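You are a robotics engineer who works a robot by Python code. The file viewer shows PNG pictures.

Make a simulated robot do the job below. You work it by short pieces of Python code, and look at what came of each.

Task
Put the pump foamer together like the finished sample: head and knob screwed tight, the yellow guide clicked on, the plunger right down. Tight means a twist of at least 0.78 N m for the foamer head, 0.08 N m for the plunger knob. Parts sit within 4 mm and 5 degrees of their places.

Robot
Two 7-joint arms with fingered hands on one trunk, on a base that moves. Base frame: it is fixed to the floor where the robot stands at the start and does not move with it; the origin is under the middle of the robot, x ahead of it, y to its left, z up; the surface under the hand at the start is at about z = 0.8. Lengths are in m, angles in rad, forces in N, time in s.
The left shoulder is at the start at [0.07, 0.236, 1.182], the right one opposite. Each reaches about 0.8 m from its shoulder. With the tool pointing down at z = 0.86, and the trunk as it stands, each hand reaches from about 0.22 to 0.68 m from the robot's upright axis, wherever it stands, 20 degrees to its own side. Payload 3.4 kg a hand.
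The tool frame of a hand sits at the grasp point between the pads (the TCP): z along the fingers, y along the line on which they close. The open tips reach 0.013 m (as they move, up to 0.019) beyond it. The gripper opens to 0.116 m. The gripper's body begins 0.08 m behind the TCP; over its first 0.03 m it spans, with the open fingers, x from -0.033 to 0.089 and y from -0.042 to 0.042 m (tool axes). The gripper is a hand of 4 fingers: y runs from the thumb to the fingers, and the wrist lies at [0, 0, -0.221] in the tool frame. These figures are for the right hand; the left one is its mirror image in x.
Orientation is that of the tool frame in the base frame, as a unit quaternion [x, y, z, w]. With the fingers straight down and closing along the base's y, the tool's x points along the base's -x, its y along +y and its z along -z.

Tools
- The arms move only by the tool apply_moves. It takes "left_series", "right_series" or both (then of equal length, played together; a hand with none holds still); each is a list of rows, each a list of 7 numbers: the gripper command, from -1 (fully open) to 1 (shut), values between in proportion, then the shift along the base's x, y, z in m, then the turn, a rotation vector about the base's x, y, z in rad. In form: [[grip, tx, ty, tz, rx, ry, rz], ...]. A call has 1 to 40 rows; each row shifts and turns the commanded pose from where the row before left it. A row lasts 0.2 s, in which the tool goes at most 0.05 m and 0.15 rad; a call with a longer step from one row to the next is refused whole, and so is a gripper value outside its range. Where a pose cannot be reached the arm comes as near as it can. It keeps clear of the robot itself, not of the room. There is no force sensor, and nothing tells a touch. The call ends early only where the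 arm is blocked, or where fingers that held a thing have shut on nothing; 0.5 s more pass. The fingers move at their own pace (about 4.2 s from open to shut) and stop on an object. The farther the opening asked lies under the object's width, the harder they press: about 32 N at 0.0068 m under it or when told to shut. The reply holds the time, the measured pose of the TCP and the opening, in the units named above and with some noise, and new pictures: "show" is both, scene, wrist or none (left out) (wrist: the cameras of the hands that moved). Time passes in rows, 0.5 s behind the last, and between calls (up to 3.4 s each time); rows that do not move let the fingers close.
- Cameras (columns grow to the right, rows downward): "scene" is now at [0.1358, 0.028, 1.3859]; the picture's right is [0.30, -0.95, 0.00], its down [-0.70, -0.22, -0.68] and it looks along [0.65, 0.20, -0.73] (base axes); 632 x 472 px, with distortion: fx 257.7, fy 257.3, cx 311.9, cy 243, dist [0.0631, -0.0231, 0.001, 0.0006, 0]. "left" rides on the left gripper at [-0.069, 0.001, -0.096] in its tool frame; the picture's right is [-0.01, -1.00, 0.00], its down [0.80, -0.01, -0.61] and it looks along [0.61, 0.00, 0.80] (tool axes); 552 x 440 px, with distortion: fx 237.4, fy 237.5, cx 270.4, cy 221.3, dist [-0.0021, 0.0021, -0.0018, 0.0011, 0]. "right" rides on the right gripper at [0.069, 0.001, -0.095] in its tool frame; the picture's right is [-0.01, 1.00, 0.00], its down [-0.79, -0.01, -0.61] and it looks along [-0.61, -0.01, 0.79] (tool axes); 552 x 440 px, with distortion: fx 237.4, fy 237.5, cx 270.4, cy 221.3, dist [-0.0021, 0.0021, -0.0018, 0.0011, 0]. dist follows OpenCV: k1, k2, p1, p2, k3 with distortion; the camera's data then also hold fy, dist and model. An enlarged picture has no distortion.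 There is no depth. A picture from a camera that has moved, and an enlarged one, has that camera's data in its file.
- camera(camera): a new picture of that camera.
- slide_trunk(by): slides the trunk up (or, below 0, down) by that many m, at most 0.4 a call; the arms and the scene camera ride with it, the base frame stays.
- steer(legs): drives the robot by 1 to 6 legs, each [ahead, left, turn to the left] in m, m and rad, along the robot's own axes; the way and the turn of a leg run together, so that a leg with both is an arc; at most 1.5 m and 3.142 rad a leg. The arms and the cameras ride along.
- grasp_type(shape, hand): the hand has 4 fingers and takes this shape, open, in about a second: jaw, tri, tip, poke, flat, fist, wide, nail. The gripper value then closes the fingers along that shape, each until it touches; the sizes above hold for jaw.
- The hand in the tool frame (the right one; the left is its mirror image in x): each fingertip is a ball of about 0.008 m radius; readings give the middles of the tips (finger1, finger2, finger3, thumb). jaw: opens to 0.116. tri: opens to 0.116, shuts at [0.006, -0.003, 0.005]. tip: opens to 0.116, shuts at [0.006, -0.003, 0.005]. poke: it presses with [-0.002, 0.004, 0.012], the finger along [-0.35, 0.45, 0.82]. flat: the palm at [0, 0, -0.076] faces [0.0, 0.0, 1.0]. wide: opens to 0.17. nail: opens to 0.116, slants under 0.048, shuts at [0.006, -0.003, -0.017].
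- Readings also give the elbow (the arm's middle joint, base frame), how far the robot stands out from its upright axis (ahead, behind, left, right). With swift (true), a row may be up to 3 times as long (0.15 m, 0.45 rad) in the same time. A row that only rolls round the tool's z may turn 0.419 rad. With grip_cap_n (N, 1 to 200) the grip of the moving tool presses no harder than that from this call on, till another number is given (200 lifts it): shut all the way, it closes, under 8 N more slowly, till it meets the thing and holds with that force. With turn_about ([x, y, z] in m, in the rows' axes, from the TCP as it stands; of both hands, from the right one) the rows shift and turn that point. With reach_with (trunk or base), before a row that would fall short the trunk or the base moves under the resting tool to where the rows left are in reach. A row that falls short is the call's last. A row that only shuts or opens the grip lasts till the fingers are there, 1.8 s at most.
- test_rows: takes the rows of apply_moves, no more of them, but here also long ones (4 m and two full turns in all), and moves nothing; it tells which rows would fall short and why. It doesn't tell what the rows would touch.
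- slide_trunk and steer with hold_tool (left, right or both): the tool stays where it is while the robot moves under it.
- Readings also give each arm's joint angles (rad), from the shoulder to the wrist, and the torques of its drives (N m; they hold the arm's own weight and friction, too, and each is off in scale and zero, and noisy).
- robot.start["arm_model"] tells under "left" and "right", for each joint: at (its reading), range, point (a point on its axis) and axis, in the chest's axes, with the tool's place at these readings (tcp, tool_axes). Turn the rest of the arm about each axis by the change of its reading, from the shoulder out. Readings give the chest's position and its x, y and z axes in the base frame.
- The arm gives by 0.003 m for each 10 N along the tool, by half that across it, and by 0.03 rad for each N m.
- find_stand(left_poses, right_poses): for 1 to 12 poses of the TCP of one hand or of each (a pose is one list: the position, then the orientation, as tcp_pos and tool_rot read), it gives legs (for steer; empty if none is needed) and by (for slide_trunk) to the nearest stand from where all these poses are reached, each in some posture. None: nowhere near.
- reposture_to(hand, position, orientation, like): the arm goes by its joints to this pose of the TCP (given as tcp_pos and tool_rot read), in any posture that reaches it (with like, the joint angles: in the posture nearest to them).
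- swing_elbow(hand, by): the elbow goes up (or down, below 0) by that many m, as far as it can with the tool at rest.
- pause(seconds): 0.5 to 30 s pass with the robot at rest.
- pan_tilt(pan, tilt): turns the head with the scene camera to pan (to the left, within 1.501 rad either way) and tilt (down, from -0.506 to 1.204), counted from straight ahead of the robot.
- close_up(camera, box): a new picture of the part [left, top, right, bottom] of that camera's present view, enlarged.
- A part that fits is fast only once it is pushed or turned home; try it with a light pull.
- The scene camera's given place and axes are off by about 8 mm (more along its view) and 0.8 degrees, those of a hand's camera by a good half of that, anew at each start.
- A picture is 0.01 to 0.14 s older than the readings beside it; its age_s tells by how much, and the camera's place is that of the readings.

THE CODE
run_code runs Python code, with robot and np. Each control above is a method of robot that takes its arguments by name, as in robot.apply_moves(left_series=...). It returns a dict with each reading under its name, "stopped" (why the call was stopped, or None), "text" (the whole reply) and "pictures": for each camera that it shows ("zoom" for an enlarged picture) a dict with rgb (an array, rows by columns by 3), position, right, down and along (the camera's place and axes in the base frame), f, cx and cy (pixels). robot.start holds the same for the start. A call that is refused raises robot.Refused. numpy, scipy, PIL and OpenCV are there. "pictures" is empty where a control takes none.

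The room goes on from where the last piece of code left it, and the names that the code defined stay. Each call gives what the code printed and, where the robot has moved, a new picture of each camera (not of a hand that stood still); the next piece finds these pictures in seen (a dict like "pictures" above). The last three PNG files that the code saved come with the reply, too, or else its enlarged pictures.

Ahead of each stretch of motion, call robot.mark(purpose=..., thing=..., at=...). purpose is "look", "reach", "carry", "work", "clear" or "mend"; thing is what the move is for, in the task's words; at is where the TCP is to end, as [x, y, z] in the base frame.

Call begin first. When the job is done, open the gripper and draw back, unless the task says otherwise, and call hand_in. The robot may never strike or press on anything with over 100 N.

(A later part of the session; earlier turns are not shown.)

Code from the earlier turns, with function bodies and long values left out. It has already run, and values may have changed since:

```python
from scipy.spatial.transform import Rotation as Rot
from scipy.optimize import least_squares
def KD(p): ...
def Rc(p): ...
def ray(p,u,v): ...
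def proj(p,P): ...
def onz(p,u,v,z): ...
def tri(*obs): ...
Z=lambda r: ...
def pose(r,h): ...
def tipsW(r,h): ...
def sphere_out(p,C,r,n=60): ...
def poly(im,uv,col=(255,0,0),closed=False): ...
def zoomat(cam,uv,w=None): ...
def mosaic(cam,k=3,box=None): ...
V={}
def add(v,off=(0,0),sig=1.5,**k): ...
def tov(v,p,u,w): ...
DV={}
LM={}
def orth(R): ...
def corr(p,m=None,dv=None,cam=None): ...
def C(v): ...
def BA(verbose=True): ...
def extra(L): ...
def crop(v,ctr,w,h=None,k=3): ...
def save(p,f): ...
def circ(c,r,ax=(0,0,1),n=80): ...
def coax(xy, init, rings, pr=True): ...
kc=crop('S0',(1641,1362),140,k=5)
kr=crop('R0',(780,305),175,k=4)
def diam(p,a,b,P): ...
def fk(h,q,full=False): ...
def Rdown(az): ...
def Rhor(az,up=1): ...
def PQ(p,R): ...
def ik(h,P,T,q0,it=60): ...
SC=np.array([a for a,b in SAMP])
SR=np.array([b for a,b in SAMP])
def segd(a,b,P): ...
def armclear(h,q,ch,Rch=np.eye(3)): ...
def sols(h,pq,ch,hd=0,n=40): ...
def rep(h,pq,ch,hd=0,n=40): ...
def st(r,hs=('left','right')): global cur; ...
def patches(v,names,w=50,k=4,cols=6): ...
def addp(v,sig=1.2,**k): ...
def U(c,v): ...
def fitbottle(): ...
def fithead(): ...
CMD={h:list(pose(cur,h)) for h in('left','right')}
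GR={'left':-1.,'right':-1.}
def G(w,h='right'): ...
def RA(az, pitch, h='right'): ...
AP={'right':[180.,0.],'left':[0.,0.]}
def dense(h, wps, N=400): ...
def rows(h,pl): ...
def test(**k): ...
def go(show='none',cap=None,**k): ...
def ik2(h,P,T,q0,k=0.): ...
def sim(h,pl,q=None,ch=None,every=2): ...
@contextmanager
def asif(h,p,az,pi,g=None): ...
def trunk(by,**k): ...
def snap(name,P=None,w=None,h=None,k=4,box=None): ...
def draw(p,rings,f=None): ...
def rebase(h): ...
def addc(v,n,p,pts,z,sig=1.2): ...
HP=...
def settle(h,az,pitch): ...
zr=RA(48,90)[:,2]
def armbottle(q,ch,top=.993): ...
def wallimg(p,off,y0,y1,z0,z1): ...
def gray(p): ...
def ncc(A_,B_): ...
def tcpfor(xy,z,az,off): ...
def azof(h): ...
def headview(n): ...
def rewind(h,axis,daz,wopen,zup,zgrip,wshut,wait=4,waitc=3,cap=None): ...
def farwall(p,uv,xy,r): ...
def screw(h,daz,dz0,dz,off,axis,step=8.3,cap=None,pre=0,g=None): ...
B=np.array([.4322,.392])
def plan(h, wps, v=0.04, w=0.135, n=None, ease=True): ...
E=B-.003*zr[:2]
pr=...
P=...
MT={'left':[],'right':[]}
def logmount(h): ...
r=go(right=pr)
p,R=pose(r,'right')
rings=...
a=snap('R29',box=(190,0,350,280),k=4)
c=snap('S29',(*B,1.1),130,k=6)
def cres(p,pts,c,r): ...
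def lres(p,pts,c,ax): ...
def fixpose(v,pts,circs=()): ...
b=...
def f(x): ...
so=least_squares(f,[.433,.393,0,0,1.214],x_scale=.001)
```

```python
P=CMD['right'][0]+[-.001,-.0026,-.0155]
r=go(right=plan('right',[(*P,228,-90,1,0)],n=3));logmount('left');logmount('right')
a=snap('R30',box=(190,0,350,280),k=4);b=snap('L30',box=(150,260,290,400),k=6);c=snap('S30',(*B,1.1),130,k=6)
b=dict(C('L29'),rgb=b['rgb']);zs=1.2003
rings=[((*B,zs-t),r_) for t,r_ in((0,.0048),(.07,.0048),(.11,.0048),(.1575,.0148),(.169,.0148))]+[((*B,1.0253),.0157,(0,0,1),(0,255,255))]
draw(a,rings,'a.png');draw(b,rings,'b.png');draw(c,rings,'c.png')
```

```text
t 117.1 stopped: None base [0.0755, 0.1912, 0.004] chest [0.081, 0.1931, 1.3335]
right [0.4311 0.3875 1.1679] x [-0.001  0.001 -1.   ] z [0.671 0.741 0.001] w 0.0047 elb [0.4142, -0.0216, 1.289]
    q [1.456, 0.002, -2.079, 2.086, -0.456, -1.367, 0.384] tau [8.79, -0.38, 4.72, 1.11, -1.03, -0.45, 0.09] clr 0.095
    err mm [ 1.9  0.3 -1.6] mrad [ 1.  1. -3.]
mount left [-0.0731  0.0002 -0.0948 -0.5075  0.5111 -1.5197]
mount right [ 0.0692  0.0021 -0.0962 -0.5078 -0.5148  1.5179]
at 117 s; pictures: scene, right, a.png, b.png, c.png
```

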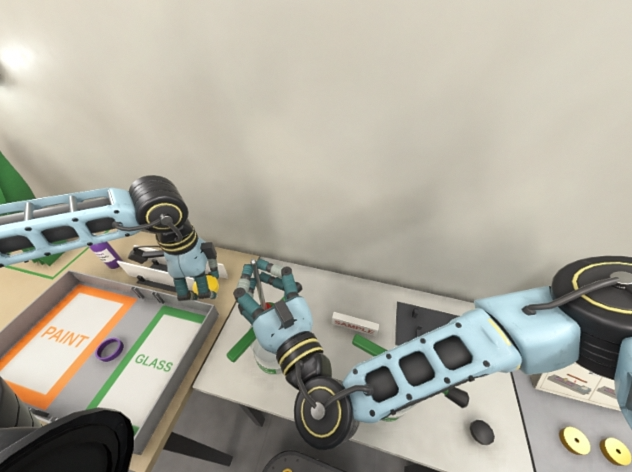

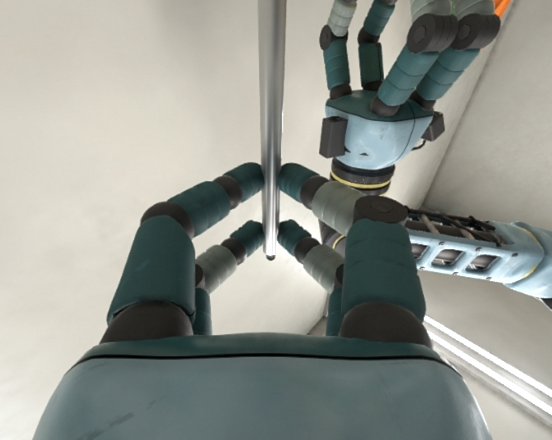

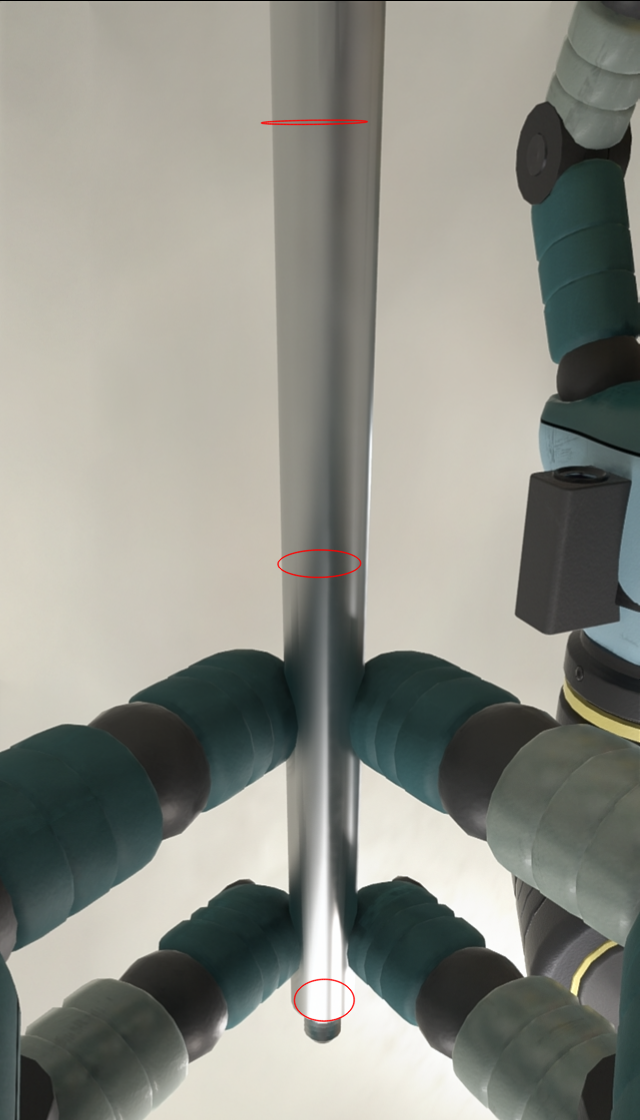

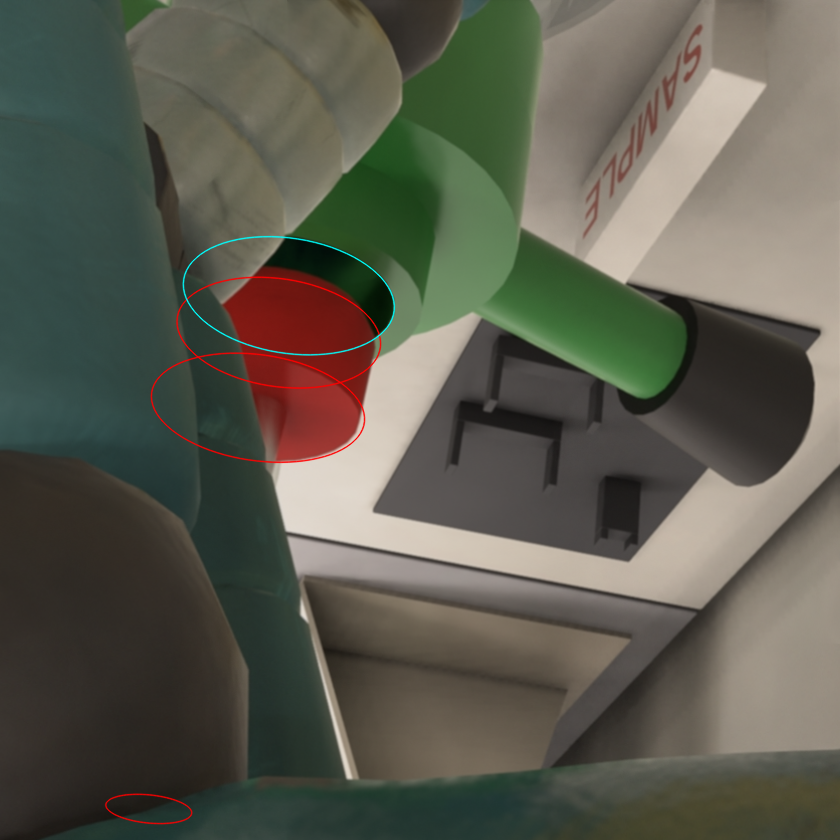

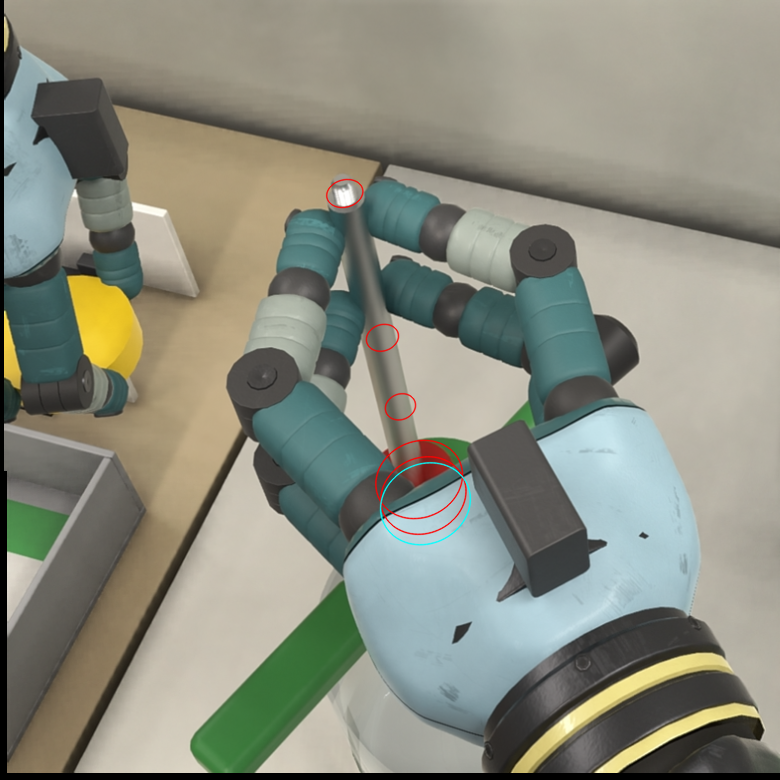

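```python
P=CMD['right'][0]+[.0003,0,-.014]
r=go(right=plan('right',[(*P,228,-90,1,0)],n=4,ease=False));print(r['right_fingertips'])
b=snap('L31',box=(150,260,290,400),k=6);c=snap('S31',(*B,1.1),130,k=6)
b=dict(C('L29'),rgb=b['rgb']);zs=1.1863
rings=[((*B,zs-t),r_) for t,r_ in((0,.0048),(.07,.0048),(.11,.0048),(.1575,.0148))]+[((*B,1.0253),.0157,(0,0,1),(0,255,255))]
draw(b,rings,'b.png');draw(c,rings,'c.png')
pr=plan('right',[(P[0],P[1],1.062,228,-90,1,0)],v=.012);sim('right',pr,every=3);test(right=pr)
```

```text
t 118.3 stopped: None base [0.0755, 0.1912, 0.004] chest [0.0809, 0.1914, 1.3334]
right [0.4297 0.3879 1.1549] x [ 0.001  0.002 -1.   ] z [0.672 0.741 0.002] w 0.0047 elb [0.4186, -0.0183, 1.2837]
    q [1.443, -0.016, -2.115, 2.056, -0.482, -1.374, 0.414] tau [8.48, -1.63, 4.69, 0.95, -1.01, -0.32, 0.14] clr 0.087
    err mm [ 0.2  0.7 -0.6] mrad [ 2. -1. -3.]
[[0.0188, 0.0107, 0.0036], [-0.019, 0.0105, 0.0052], [-0.0189, -0.009, 0.0034], [0.0191, -0.0084, 0.0036]]
2 [0.429 0.387 1.126] [228. -90.   0.] [ 1.39 -0.04 -2.17  1.98 -0.54 -1.36  0.46] elb [ 0.41 -0.01  1.27] clr 0.069 
5 [0.429 0.387 1.091] [228. -90.   0.] [ 1.32 -0.07 -2.24  1.89 -0.61 -1.36  0.51] elb [ 0.41 -0.01  1.25] clr 0.049 
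8 [0.429 0.387 1.062] [228. -90.   0.] [ 1.26 -0.09 -2.29  1.8  -0.67 -1.36  0.56] elb [ 0.4  -0.    1.23] clr 0.035 
test: every row is in reach
at 118 s; pictures: scene, right, b.png, c.png
```

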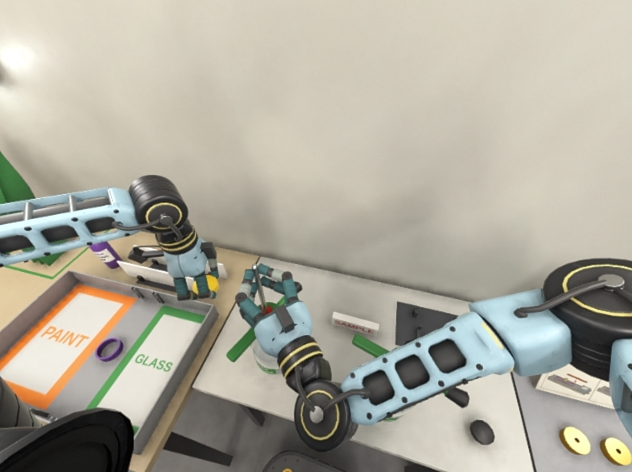

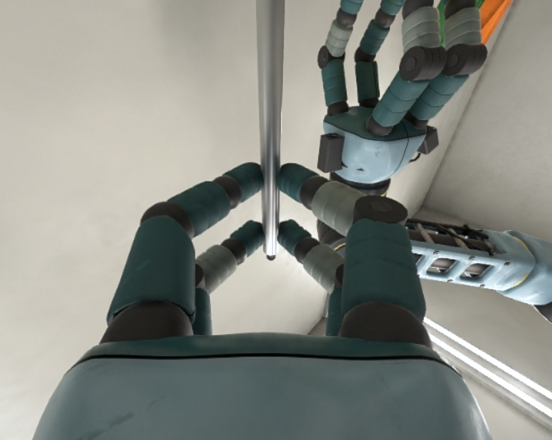

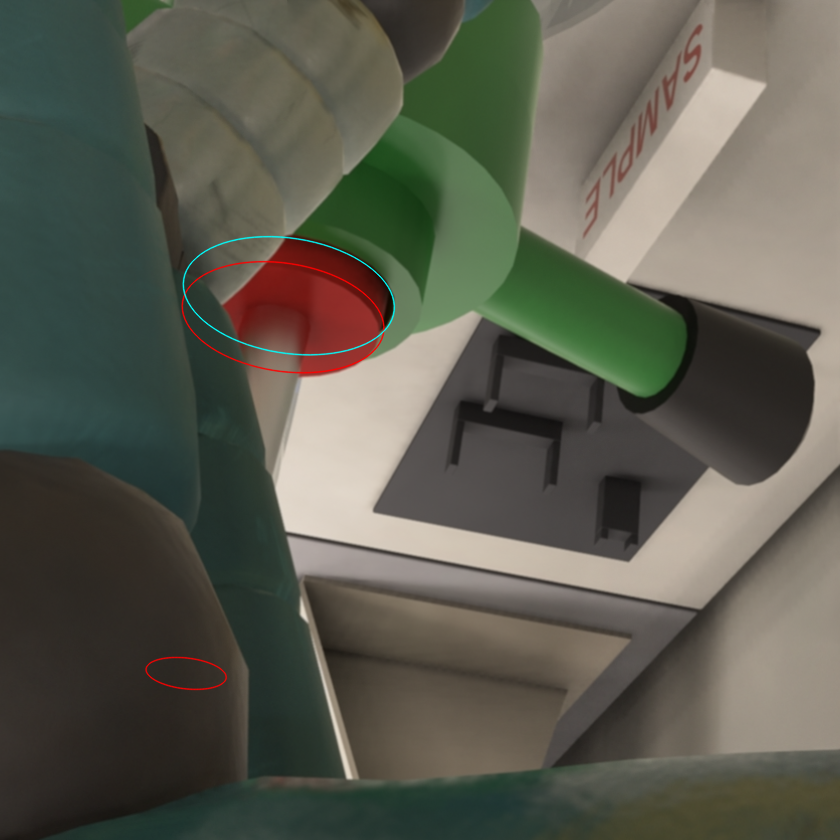

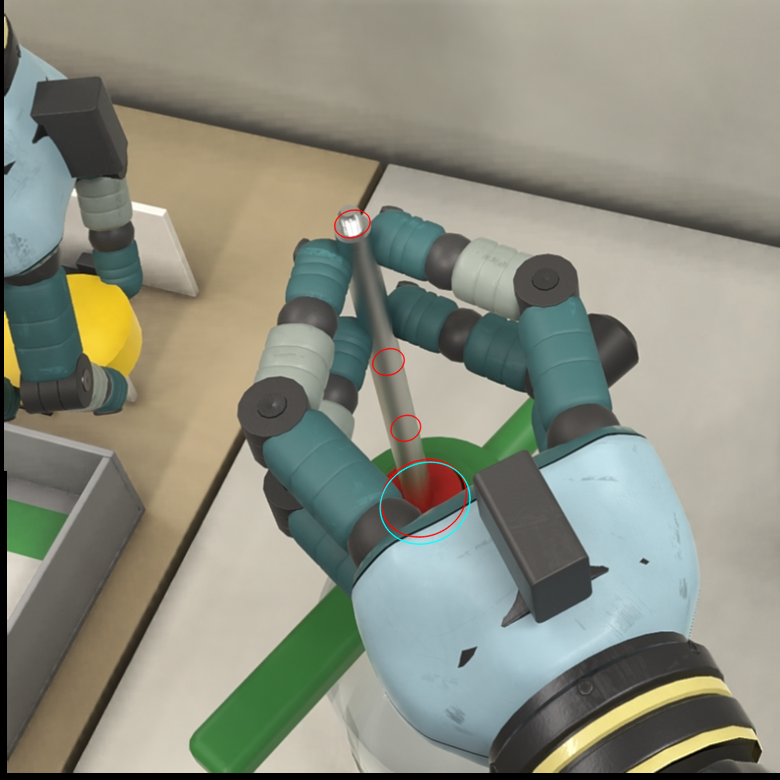

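```python
P=CMD['right'][0]+[.0005,-.0003,0]
r=go(right=plan('right',[(P[0],P[1],1.12,226,-90,1,0)],v=.008));print(r['right_fingertips'])
b=snap('L32',box=(150,260,290,400),k=6);a=snap('R32',box=(190,0,350,280),k=4)
print('change',np.abs(b['rgb'][280:500,600:830].astype(float)-V['L31']['rgb'][280:500,600:830]).mean())
save(b,'b.png');save(a,'a.png')
```

```text
t 120.0 stopped: None base [0.0755, 0.1912, 0.004] chest [0.0808, 0.1915, 1.3334]
right [0.4323 0.3865 1.1185] x [-0.001 -0.005 -1.   ] z [ 0.694  0.72  -0.004] w 0.0047 elb [0.4083, -0.008, 1.2609]
    q [1.353, -0.051, -2.173, 1.962, -0.548, -1.398, 0.44] tau [8.53, -2.09, 4.53, 1.07, -1.01, -0.32, 0.18] clr 0.066
    err mm [ 2.3 -0.4 -1.5] mrad [-5.  1.  0.]
[[0.0188, 0.0107, 0.0036], [-0.019, 0.0105, 0.0052], [-0.0189, -0.009, 0.0034], [0.0191, -0.0084, 0.0036]]
change 1.4983662714097497
at 120 s; pictures: scene, right, b.png, a.png
```

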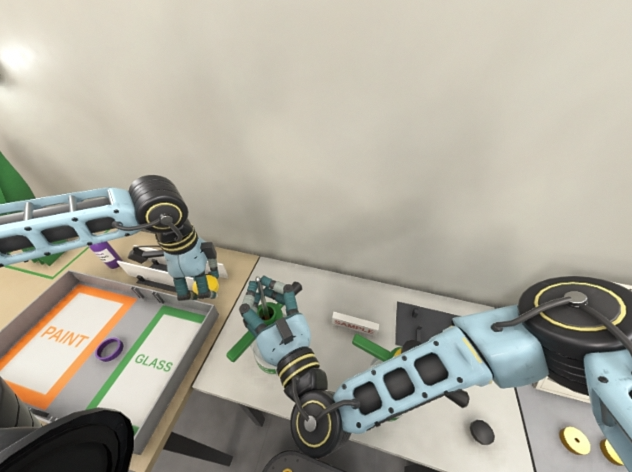

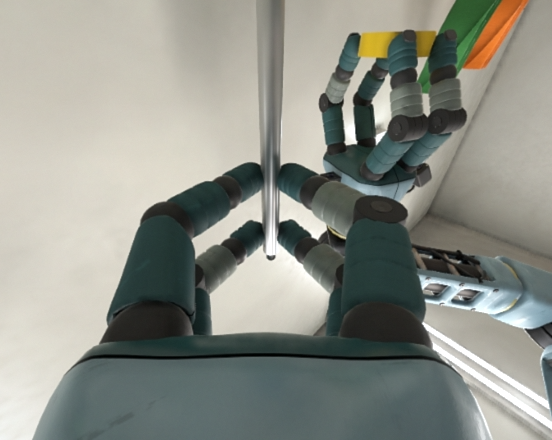

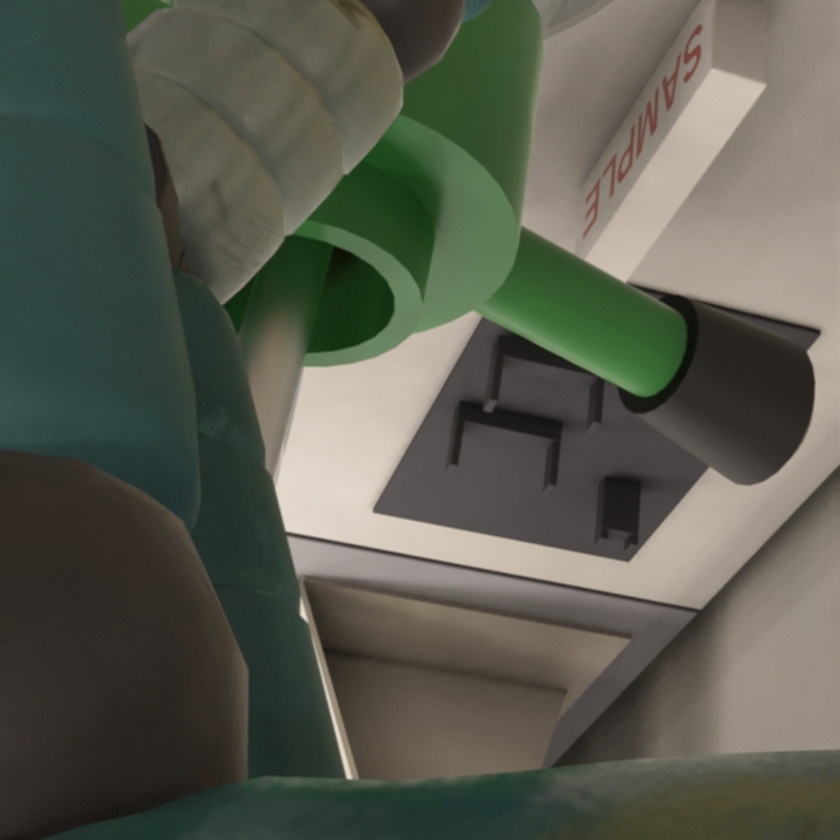

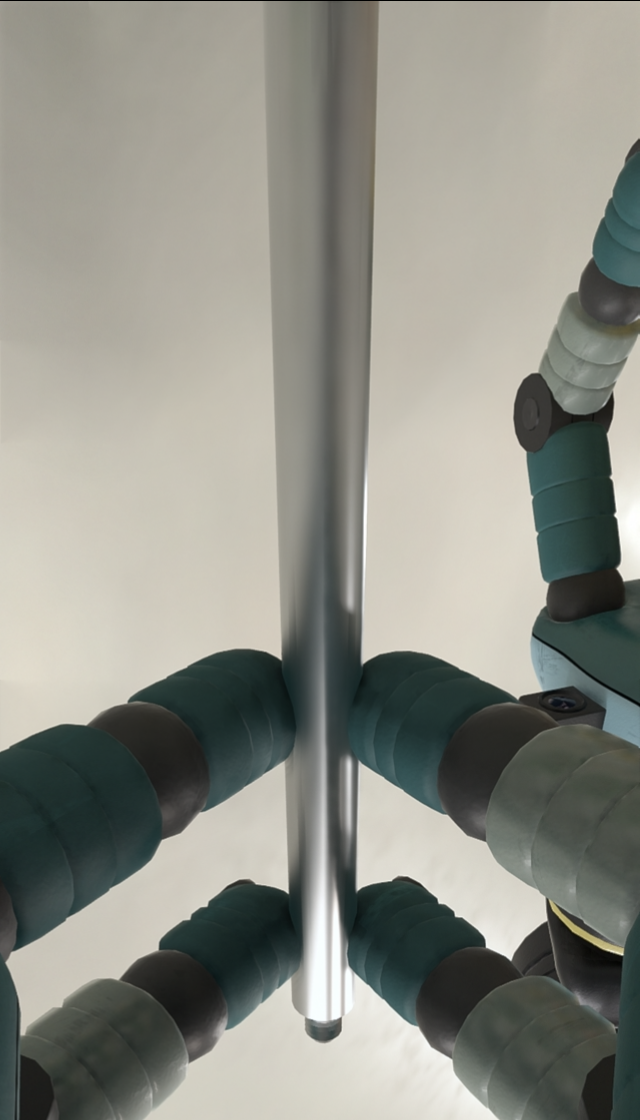

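```python
P=CMD['right'][0]+[-.0005,.0005,0]
r=go(right=plan('right',[(P[0],P[1],1.061,222,-90,1,0)],v=.013));print(r['right_fingertips'])
a0=snap('R33',box=(190,0,350,280),k=4);save(a0,'c.png')
if not r['stopped']:
    robot.mark(purpose='clear',thing='plunger',at=r['right_tcp_pos'])
    r=go(right=[(CMD['right'][0],CMD['right'][1],G(.032),AP['right'])]*5)
a=snap('R34',box=(190,0,350,280),k=4);c=snap('S34',(*B,1.05),100,k=6)
rings=[((*B,z),.0048) for z in(1.05,1.092)]+[((*B,1.0253),.0157,(0,0,1),(0,255,255))]
draw(a,rings,'a.png');draw(c,rings,'b.png')
```

```text
t 121.7 stopped: None base [0.0755, 0.1912, 0.004] chest [0.0808, 0.1916, 1.3336]
right [0.4312 0.3885 1.0594] x [-0.002 -0.002 -1.   ] z [ 0.743  0.669 -0.003] w 0.0047 elb [0.3885, 0.0041, 1.2103]
    q [1.162, -0.098, -2.234, 1.768, -0.654, -1.431, 0.466] tau [8.76, -2.61, 4.24, 2.02, -0.89, -0.36, 0.15] clr 0.038
    err mm [ 1.7  1.1 -1.6] mrad [-2.  2.  0.]
[[0.0188, 0.0107, 0.0036], [-0.019, 0.0105, 0.0052], [-0.0189, -0.009, 0.0034], [0.0188, -0.0087, 0.0048]]
t 124.2 stopped: None base [0.0755, 0.1912, 0.004] chest [0.0807, 0.1916, 1.3336]
right [0.4311 0.3885 1.0596] x [-0.002  0.001 -1.   ] z [ 0.741  0.672 -0.001] w 0.0317 elb [0.3885, 0.0041, 1.2103]
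    q [1.162, -0.098, -2.234, 1.768, -0.654, -1.431, 0.468] tau [8.34, -2.85, 4.03, 1.75, -0.86, -0.37, 0.11] clr 0.038
    err mm [ 1.6  1.1 -1.4] mrad [1. 2. 4.]
at 124 s; pictures: scene, right, c.png, a.png, b.png
```

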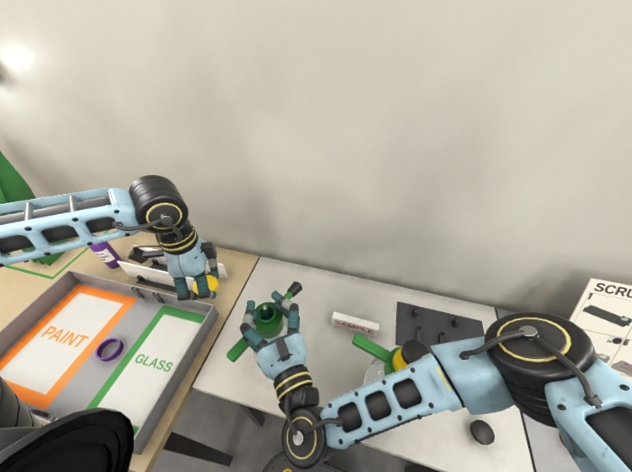

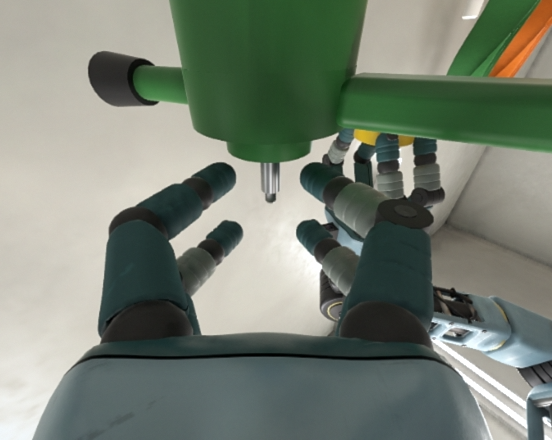

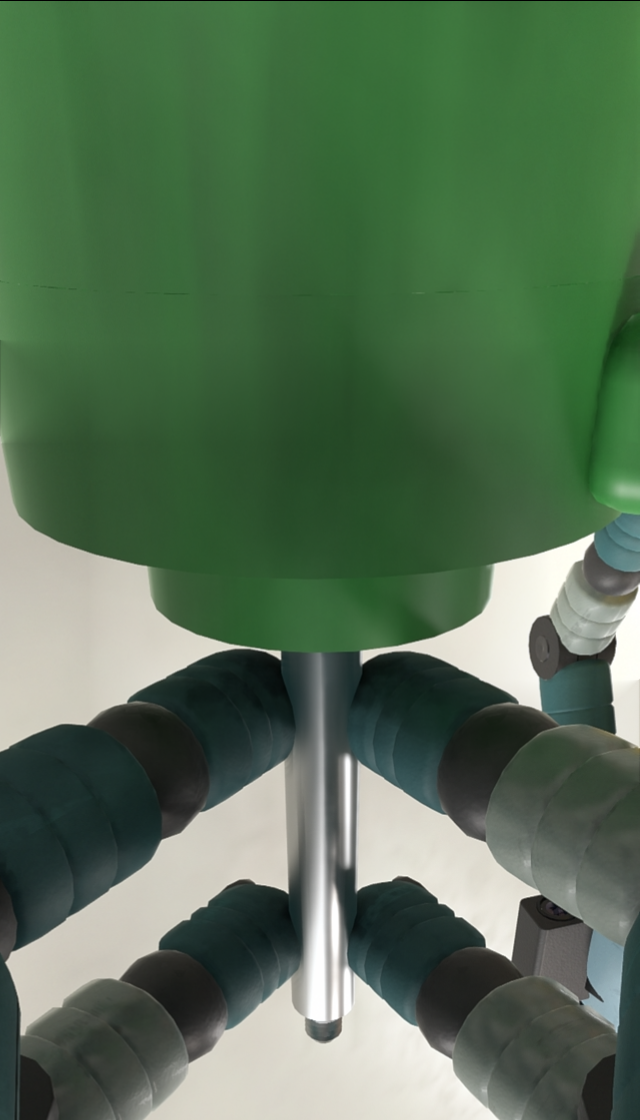

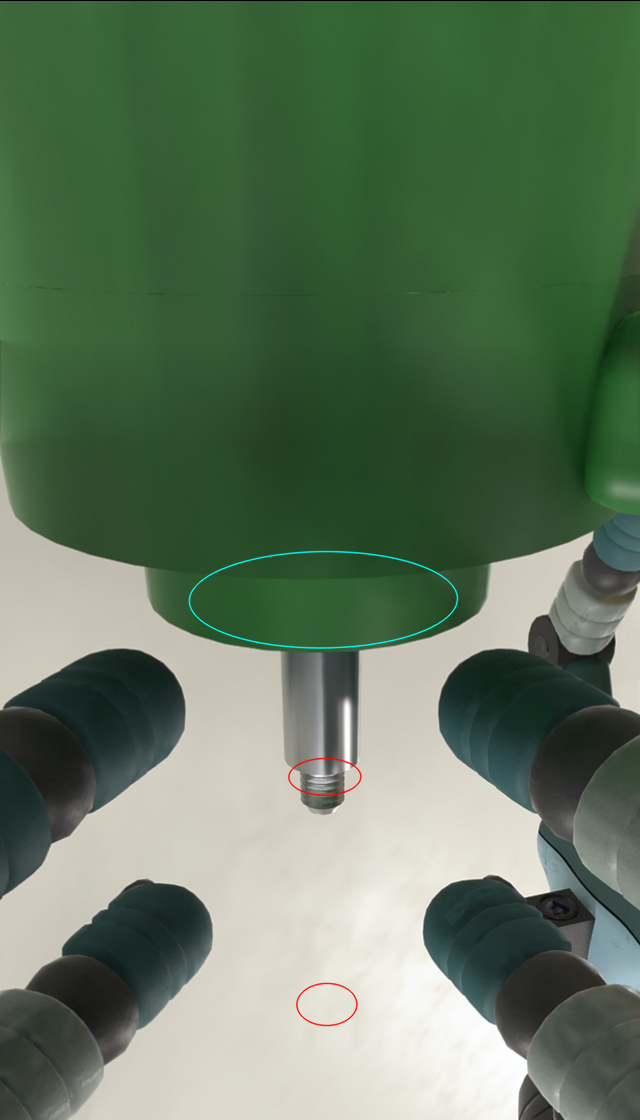

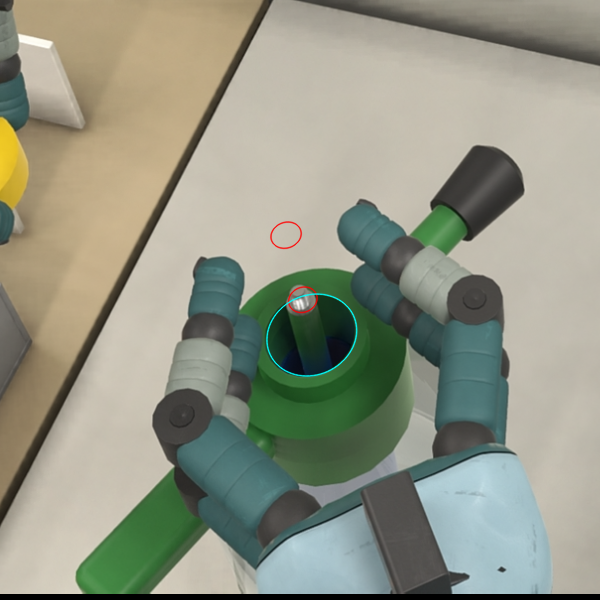

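```python
print('shoulder',tri((a,322,756),(c,303,303)),'tip',tri((a,322,806),(c,299,294)))
KN_=np.array([.412,-.104]);rebase('right');CMD['left']=list(pose(cur,'left'));gk=G(.055);g=GR['left']
pr=plan('right',[(.425,.378,1.10,223,-87,gk,0),(.43,.29,1.17,228,-70,gk,0),(.445,.12,1.18,242,-40,gk,0),(.43,-.08,1.10,260,-10,gk,0),(*KN_,.98,270,0,gk,0),(*KN_,.90,270,0,gk,0)],v=.042);q=sim('right',pr)
pl=plan('left',[(.436,.46,1.08,115,0,g),(*B,1.078,115,0,g)],v=.025);pl=[(*CMD['left'],g,AP['left'])]*(len(pr)-len(pl))+pl
print('hand-sample',min((np.linalg.norm(SC[None]-(P+(HP*[-1,1,1])@T.T)[:,None],axis=2)-SR).min() for P,T,_,_ in pr));ok=test(right=pr,left=pl)
```

```text
shoulder (array([0.4324, 0.3921, 1.0471]), [0.0002, 0.0002]) tip (array([0.4319, 0.3919, 1.0545]), [0.0005, 0.0005])
1 [0.425 0.369 1.115] [224. -85.   0.] [ 1.32  0.02 -2.12  2.05 -0.47 -1.41  0.33] elb [ 0.41 -0.03  1.25] clr 0.072 
3 [0.429 0.307 1.165] [227. -73.   0.] [ 1.57  0.32 -1.99  2.41 -0.1  -1.25  0.2 ] elb [ 0.42 -0.11  1.32] clr 0.121 
5 [0.436 0.232 1.176] [232. -59.   0.] [ 0.99  0.73 -1.28  2.51  0.5  -1.09 -0.73] elb [ 0.34 -0.21  1.22] clr 0.103 ERR 0.016
7 [0.444 0.156 1.18 ] [239. -46.   0.] [ 0.19 -0.06 -0.29  2.51  0.57 -2.01 -1.88] elb [ 0.23 -0.02  1.07] clr 0.112 ERR 0.009
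9 [0.444 0.076 1.175] [245. -33.   0.] [ 0.38  0.43 -0.16  2.47  1.13 -2.01 -1.71] elb [ 0.27 -0.16  1.11] clr 0.137 
11 [ 0.44  -0.001  1.153] [251. -23.   0.] [ 0.33  0.71 -0.05  2.39  1.33 -2.01 -1.9 ] elb [ 0.24 -0.22  1.15] clr 0.157 
13 [ 0.432 -0.07   1.113] [258. -12.   0.] [ 0.17  0.87  0.02  2.32  1.3  -2.   -2.18] elb [ 0.21 -0.26  1.17] clr 0.167 
15 [ 0.418 -0.098  1.04 ] [267.  -3.   0.] [-0.02  0.95 -0.07  2.31  1.08 -1.88 -2.41] elb [ 0.17 -0.27  1.17] clr 0.112 
17 [ 0.412 -0.104  0.96 ] [270.   0.   0.] [-0.14  0.94 -0.2   2.22  0.86 -1.69 -2.52] elb [ 0.15 -0.26  1.17] clr 0.060 
19 [ 0.412 -0.104  0.9  ] [270.   0.   0.] [-0.16  0.88 -0.31  2.08  0.75 -1.54 -2.57] elb [ 0.15 -0.25  1.15] clr 0.045 
hand-sample 0.06476603418274976
test: right hand would fall short: row 5, 6, 7, 8, 9, 10, 11, 12, 13, 14 (row 5: joint 4 at its end (1 is at the shoulder); short by 0.006 m and 0.017 rad; another posture of the arm reaches the last pose; with reach_with the robot looks for a place from which the rows are in reach)
at 124 s; pictures: scene
```

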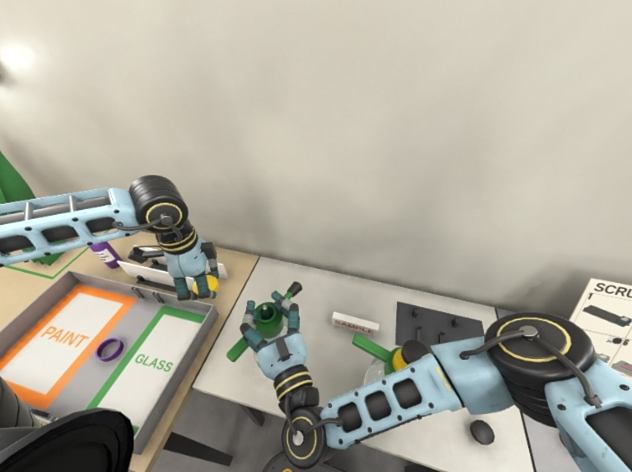

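```python
pr=plan('right',[(.432,.38,1.11,223,-87,gk,0),(.475,.30,1.175,226,-70,gk,0),(.515,.13,1.18,240,-40,gk,0),(.46,-.075,1.10,260,-10,gk,0),(KN_[0]+.004,KN_[1]-.004,.98,270,0,gk,0),(*KN_,.90,270,0,gk,0)],v=.042);q=sim('right',pr,every=3)
pl=plan('left',[(.436,.46,1.08,115,0,g),(*B,1.078,115,0,g)],v=.025);pl=[(*CMD['left'],g,AP['left'])]*(len(pr)-len(pl))+pl
hs=min((np.linalg.norm(SC[None]-(P+(HP*[-1,1,1])@T.T)[:,None],axis=2)-SR).min() for P,T,_,_ in pr)
HC=np.array([[*(B+t*np.array([np.cos(-.41),np.sin(-.41)])),1.005] for t in np.linspace(-.1,.1,11)]+[[*B,1.03],[*B,.97],[*B,.94]])
hc=min(np.linalg.norm(HC-(P+T@[.072,0,-.1]),axis=1).min() for P,T,_,_ in pr);print(hs,hc)
if hs>.04 and hc>.085 and test(right=pr,left=pl):
    robot.mark(purpose='carry',thing='yellow guide',at=[B[0],B[1],1.028]);r=go(right=pr,left=pl);logmount('left');logmount('right')
    b=snap('L35',box=(200,90,360,260),k=6);c=snap('S35',(*B,1.05),80,k=6);a=snap('R35',box=(190,40,350,200),k=6);aR35=a
    p,R=pose(r,'left');rings=[((*B,1.0471),.0048),((*B,1.0547),.003),((*B,1.0253),.02,(0,0,1),(0,255,255)),((*B,1.0132),.033,(0,0,1),(0,255,255)),((*B,p[2]+.001),.025,(0,0,1),(0,0,255))]
    draw(b,rings,'a.png');draw(crop(c,(*B,1.05),320,k=2.5),rings,'b.png');draw(a,[((*KN_,.823),.022)],'c.png')
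```

```text
2 [0.449 0.35  1.15 ] [224. -80.   0.] [ 1.45  0.14 -2.02  2.18 -0.28 -1.31  0.27] elb [ 0.42 -0.06  1.29] clr 0.099 
5 [0.494 0.242 1.178] [230. -59.   0.] [ 1.9   0.64 -2.02  2.38  0.42 -0.74 -0.04] elb [ 0.37 -0.19  1.4 ] clr 0.107 
8 [0.515 0.122 1.18 ] [241. -39.   0.] [ 2.45  0.81 -2.45  2.24  1.92 -0.44 -1.52] elb [ 0.29 -0.23  1.48] clr 0.133 
11 [0.493 0.003 1.151] [251. -22.   0.] [ 2.5   1.08 -2.52  2.18  2.02 -0.93 -2.03] elb [ 0.25 -0.28  1.43] clr 0.160 
14 [ 0.449 -0.086  1.079] [263.  -7.   0.] [ 2.38  1.31 -2.57  2.23  1.68 -1.2  -2.22] elb [ 0.22 -0.31  1.38] clr 0.146 
17 [ 0.415 -0.108  0.963] [270.   0.   0.] [ 1.98  1.26 -2.56  2.21  1.29 -1.02 -2.17] elb [ 0.25 -0.3   1.35] clr 0.064 
19 [ 0.412 -0.104  0.9  ] [270.   0.   0.] [ 1.76  1.1  -2.56  2.08  1.18 -0.82 -2.05] elb [ 0.29 -0.28  1.34] clr 0.045 
0.061089220312447304 0.09722600245184151
test: every row is in reach
t 129.8 stopped: None base [0.0755, 0.1912, 0.004] chest [0.0809, 0.1902, 1.3334]
right [ 0.4103 -0.106   0.9001] x [ 0.003 -1.    -0.001] z [ 0.004  0.001 -1.   ] w 0.0546 elb [0.2556, -0.2971, 1.3047]
    q [1.471, 1.237, -2.217, 2.086, 1.112, -0.958, -2.138] tau [7.3, 0.19, 3.45, 1.08, -0.11, -0.01, 0.08] clr 0.048
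left [0.4308 0.3938 1.0758] x [ 0.419 -0.908 -0.003] z [-0.001  0.003 -1.   ] w 0.0333 elb [0.2867, 0.6615, 1.3082]
    q [1.367, 1.138, -1.489, 2.316, -1.707, 1.555, 1.611] tau [5.82, 1.63, 4.51, 0.87, 0.12, -0.02, 0.04] clr 0.193
    err mm [-1.7 -2.   0.1] mrad [ 1. -4.  3.]
    err mm [-1.4  1.8 -2.2] mrad [ 3.  1. -4.]
mount left [-0.0718  0.0003 -0.0978 -0.5069  0.5139 -1.5212]
mount right [ 0.0684 -0.0001 -0.0952 -0.5101 -0.5125  1.5192]
at 130 s; pictures: scene, right, left, a.png, b.png, c.png
```

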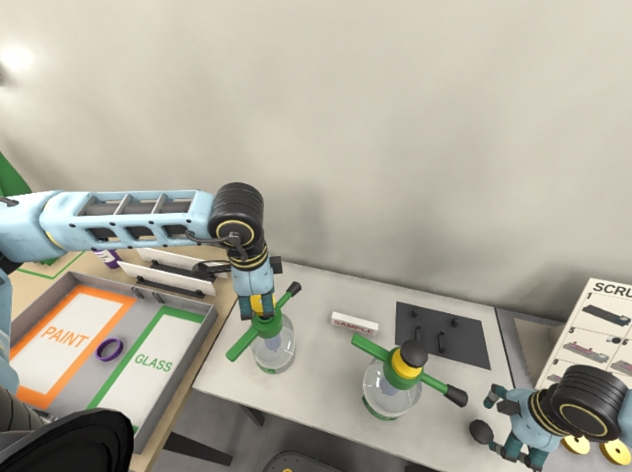

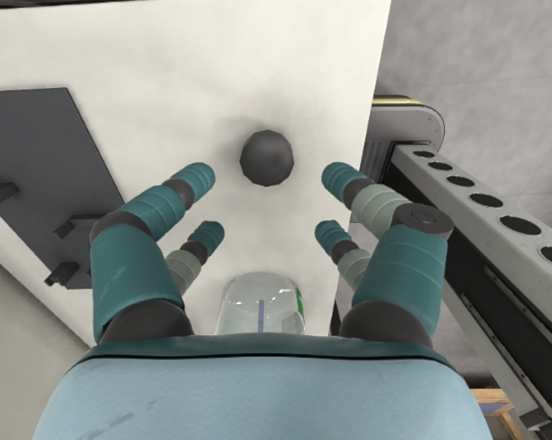

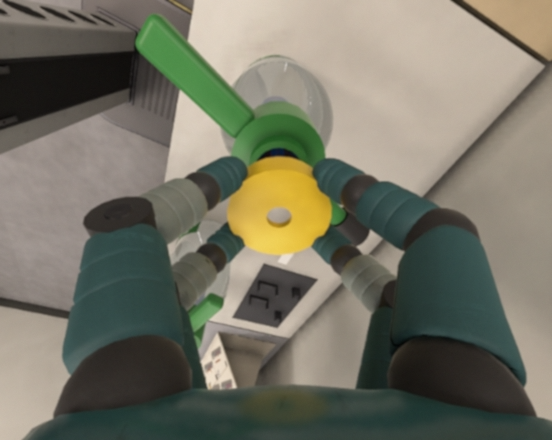

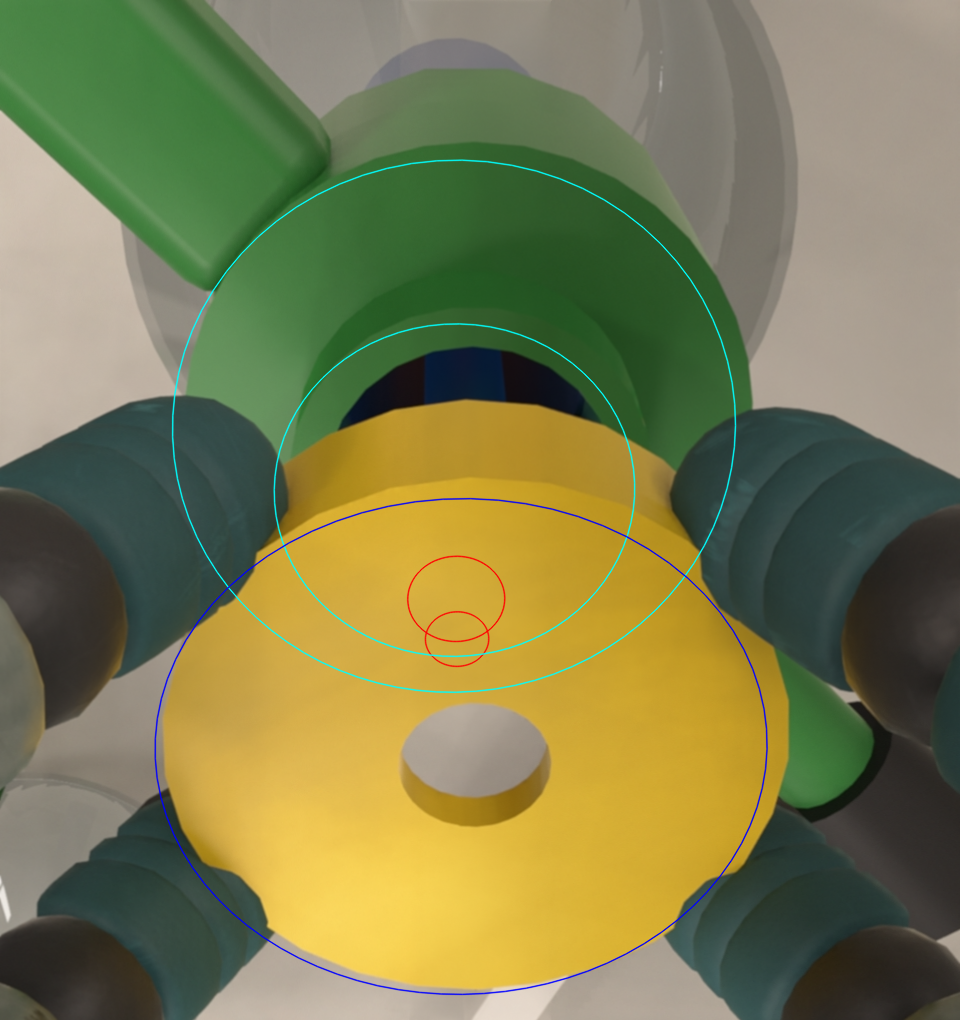

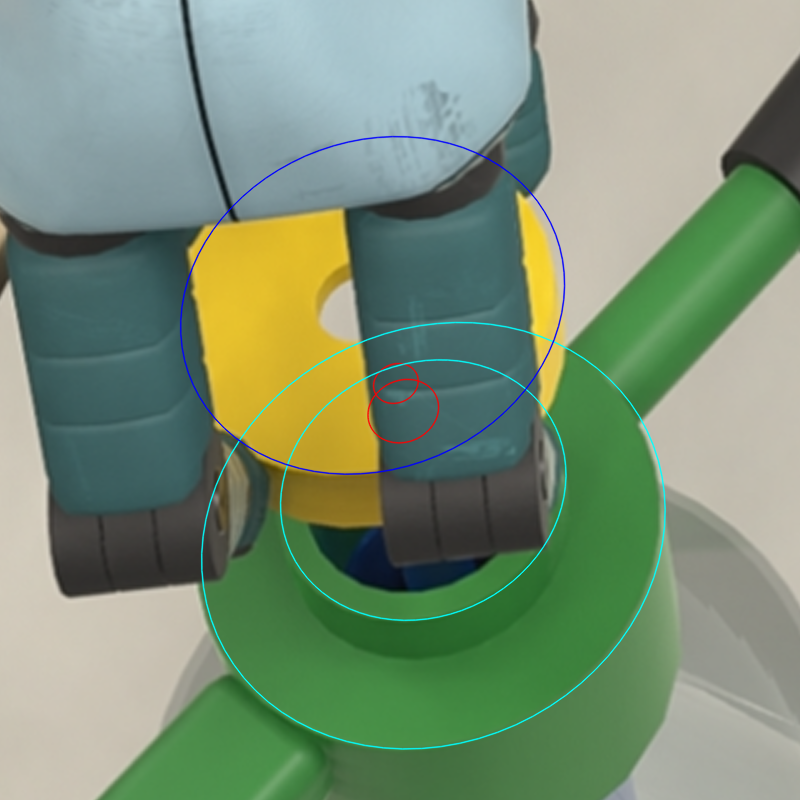

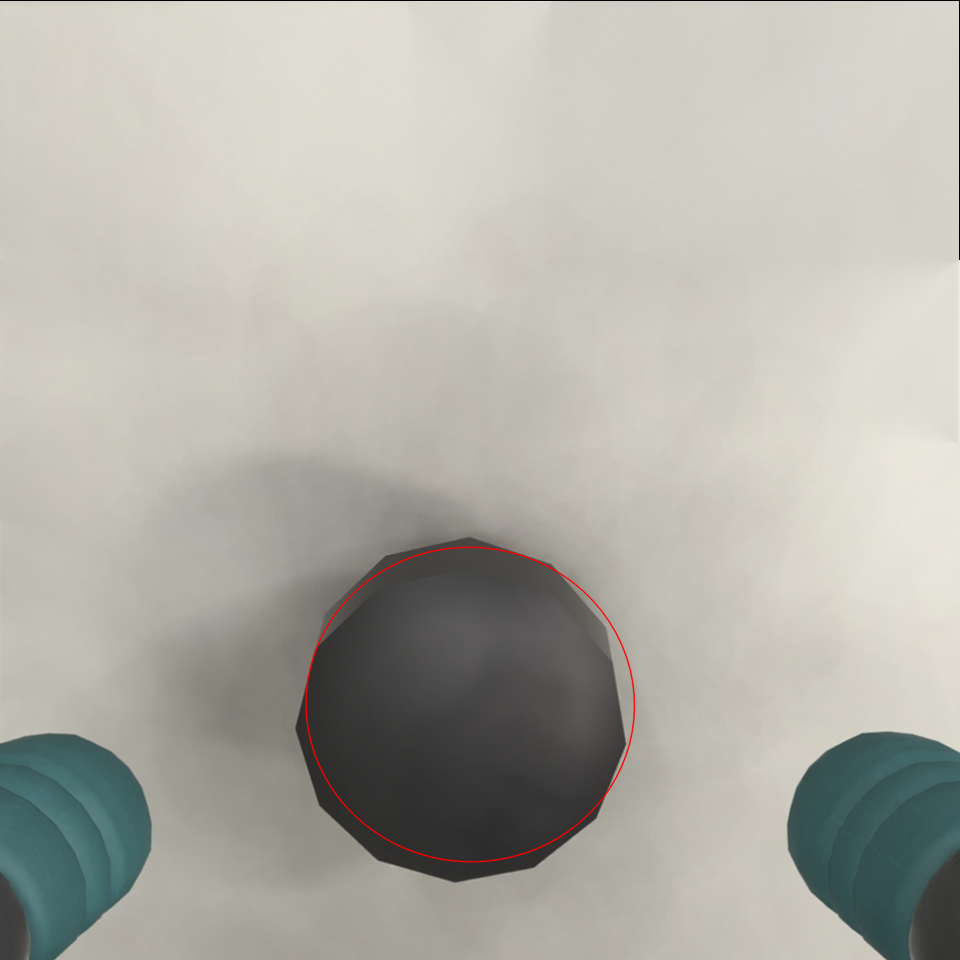

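```python
GL=[('z',.025,b,[(162,730),(789,725),(472,479),(475,990),(640,535),(300,530)]),('z',.006,b,[(400,765),(551,762),(475,702),(475,827)])]
dg=coax(B,dict(z=1.078),GL)
dh=coax(B,{},[(1.0132,.033,b,[(187,390),(752,400),(472,143),(640,195),(715,275)]),(1.0253,.02,b,[(472,308),(296,430),(645,425)]),(1.0253,.0156,b,[(472,347),(345,418),(595,415)])])
b2=fixpose('L35',{},[([(187,390),(752,400),(472,143),(640,195),(715,275)],(*B,1.0132),.033),([(472,347),(345,418),(595,415)],(*B,1.0253),.0156)])
cc2=crop(c,(*B,1.05),320,k=2.5)
dg=coax(B,dict(z=1.078),[(z_,r_,b2,pp) for z_,r_,_,pp in GL]+[('z',.006,cc2,[(316,305),(345,266),(352,343)]),('z',.025,cc2,[(350,477),(250,450),(195,237),(556,275)])])
print('knob');KP=[(468,571),(554,596),(612,662),(626,744),(597,818),(534,867),(455,882),(378,860),(319,805),(295,728),(317,648),(380,589)]
dk=coax(KN_,dict(zt=.823,r=.022,zb=.81),[('zt','r',aR35,KP),('zb','r',aR35,[(469,537),(551,564),(606,627),(386,556),(325,613)]),('zt','r',U(kc,'S0'),[(275,128),(381,139),(480,199),(548,291),(568,394),(528,484),(443,528),(333,516),(228,453),(160,352),(150,252),(191,171)]),('zb','r',U(kc,'S0'),[(134,405),(197,496),(302,561),(411,573)]),
 ('zt','r',U(kr,'R0'),[(307,85),(190,117),(118,215),(108,349),(160,484),(256,581),(374,621),(484,594),(557,503),(574,374),(530,238),(430,127)])])
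print([round(float(np.degrees(np.arctan2(*(onz(aR35,*uv,dk['zt'])[:2]-[dk['x'],dk['y']])[::-1]))%30),1) for uv in KP])
```

```text
{'x': 0.4325, 'y': 0.3939, 'z': 1.0779} rms mm 0.37
{'x': 0.433, 'y': 0.3943} rms mm 0.1
L35 [-0.0015  0.0015  0.0006 -0.0007 -0.0011 -0.0003] [-0.8  0.7  0.3 -0.2 -0.3 -0.1  0.1  0.3 -0.5 -0.2 -0.   0.4  0.3  0.4]
{'x': 0.4312, 'y': 0.3922, 'z': 1.079} rms mm 0.44
knob
{'x': 0.4123, 'y': -0.1029, 'zt': 0.8266, 'r': 0.0219, 'zb': 0.813} rms mm 0.54
[29.1, 28.6, 27.2, 25.8, 25.1, 24.7, 24.8, 25.6, 26.6, 27.8, 28.6, 29.2]
at 130 s; pictures: none, as the robot has not moved
```

```python
rebase('right');KN_=np.array([.4126,-.1029])
P=CMD['left'][0]+[.0008,0,-.0255]
pl=plan('left',[(*P,115,0,g)],n=5);pr=plan('right',[(*KN_,.8238,267,0,G(.048),0)],n=5)
if test(left=pl,right=pr):
    r=go(left=pl,right=pr);logmount('left');logmount('right')
    b=snap('L36',box=(200,90,360,260),k=6);a=snap('R36',box=(190,120,350,270),k=6);c=snap('S36',(*B,1.05),80,k=6)
    save(b,'a.png');p,R=pose(r,'right');draw(a,[((*p[:2],.8255),.022)],'c.png');draw(crop(c,(*B,1.05),320,k=2.5),rings[:4]+[((*B,1.053),.025,(0,0,1),(0,0,255))],'b.png')
```

```text
test: every row is in reach
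t 132.3 stopped: None base [0.0755, 0.1912, 0.004] chest [0.0811, 0.1902, 1.3339]
left [0.4313 0.3928 1.0513] x [ 0.419 -0.908 -0.003] z [-0.001  0.003 -1.   ] w 0.0333 elb [0.29, 0.6616, 1.2977]
    q [1.314, 1.127, -1.527, 2.3, -1.782, 1.508, 1.613] tau [6.16, 1.48, 4.52, 1.59, 0.14, -0.03, 0.07] clr 0.176
right [ 0.4133 -0.1012  0.8237] x [-0.048 -0.999 -0.003] z [-0.006  0.003 -1.   ] w 0.0479 elb [0.2873, -0.272, 1.2674]
    q [1.222, 1.052, -2.155, 1.841, 1.04, -0.805, -2.033] tau [7.83, 1.68, 2.83, 1.21, -0.11, -0.02, 0.1] clr 0.044
    err mm [-1.7  0.8 -1.2] mrad [ 3.  1. -4.]
    err mm [ 0.7  1.7 -0.1] mrad [3. 6. 4.]
mount left [-0.072   0.0009 -0.0962 -0.5073  0.5133 -1.521 ]
mount right [ 0.0687  0.0008 -0.0947 -0.5048 -0.5126  1.5199]
at 132 s; pictures: scene, right, left, a.png, c.png, b.png
```

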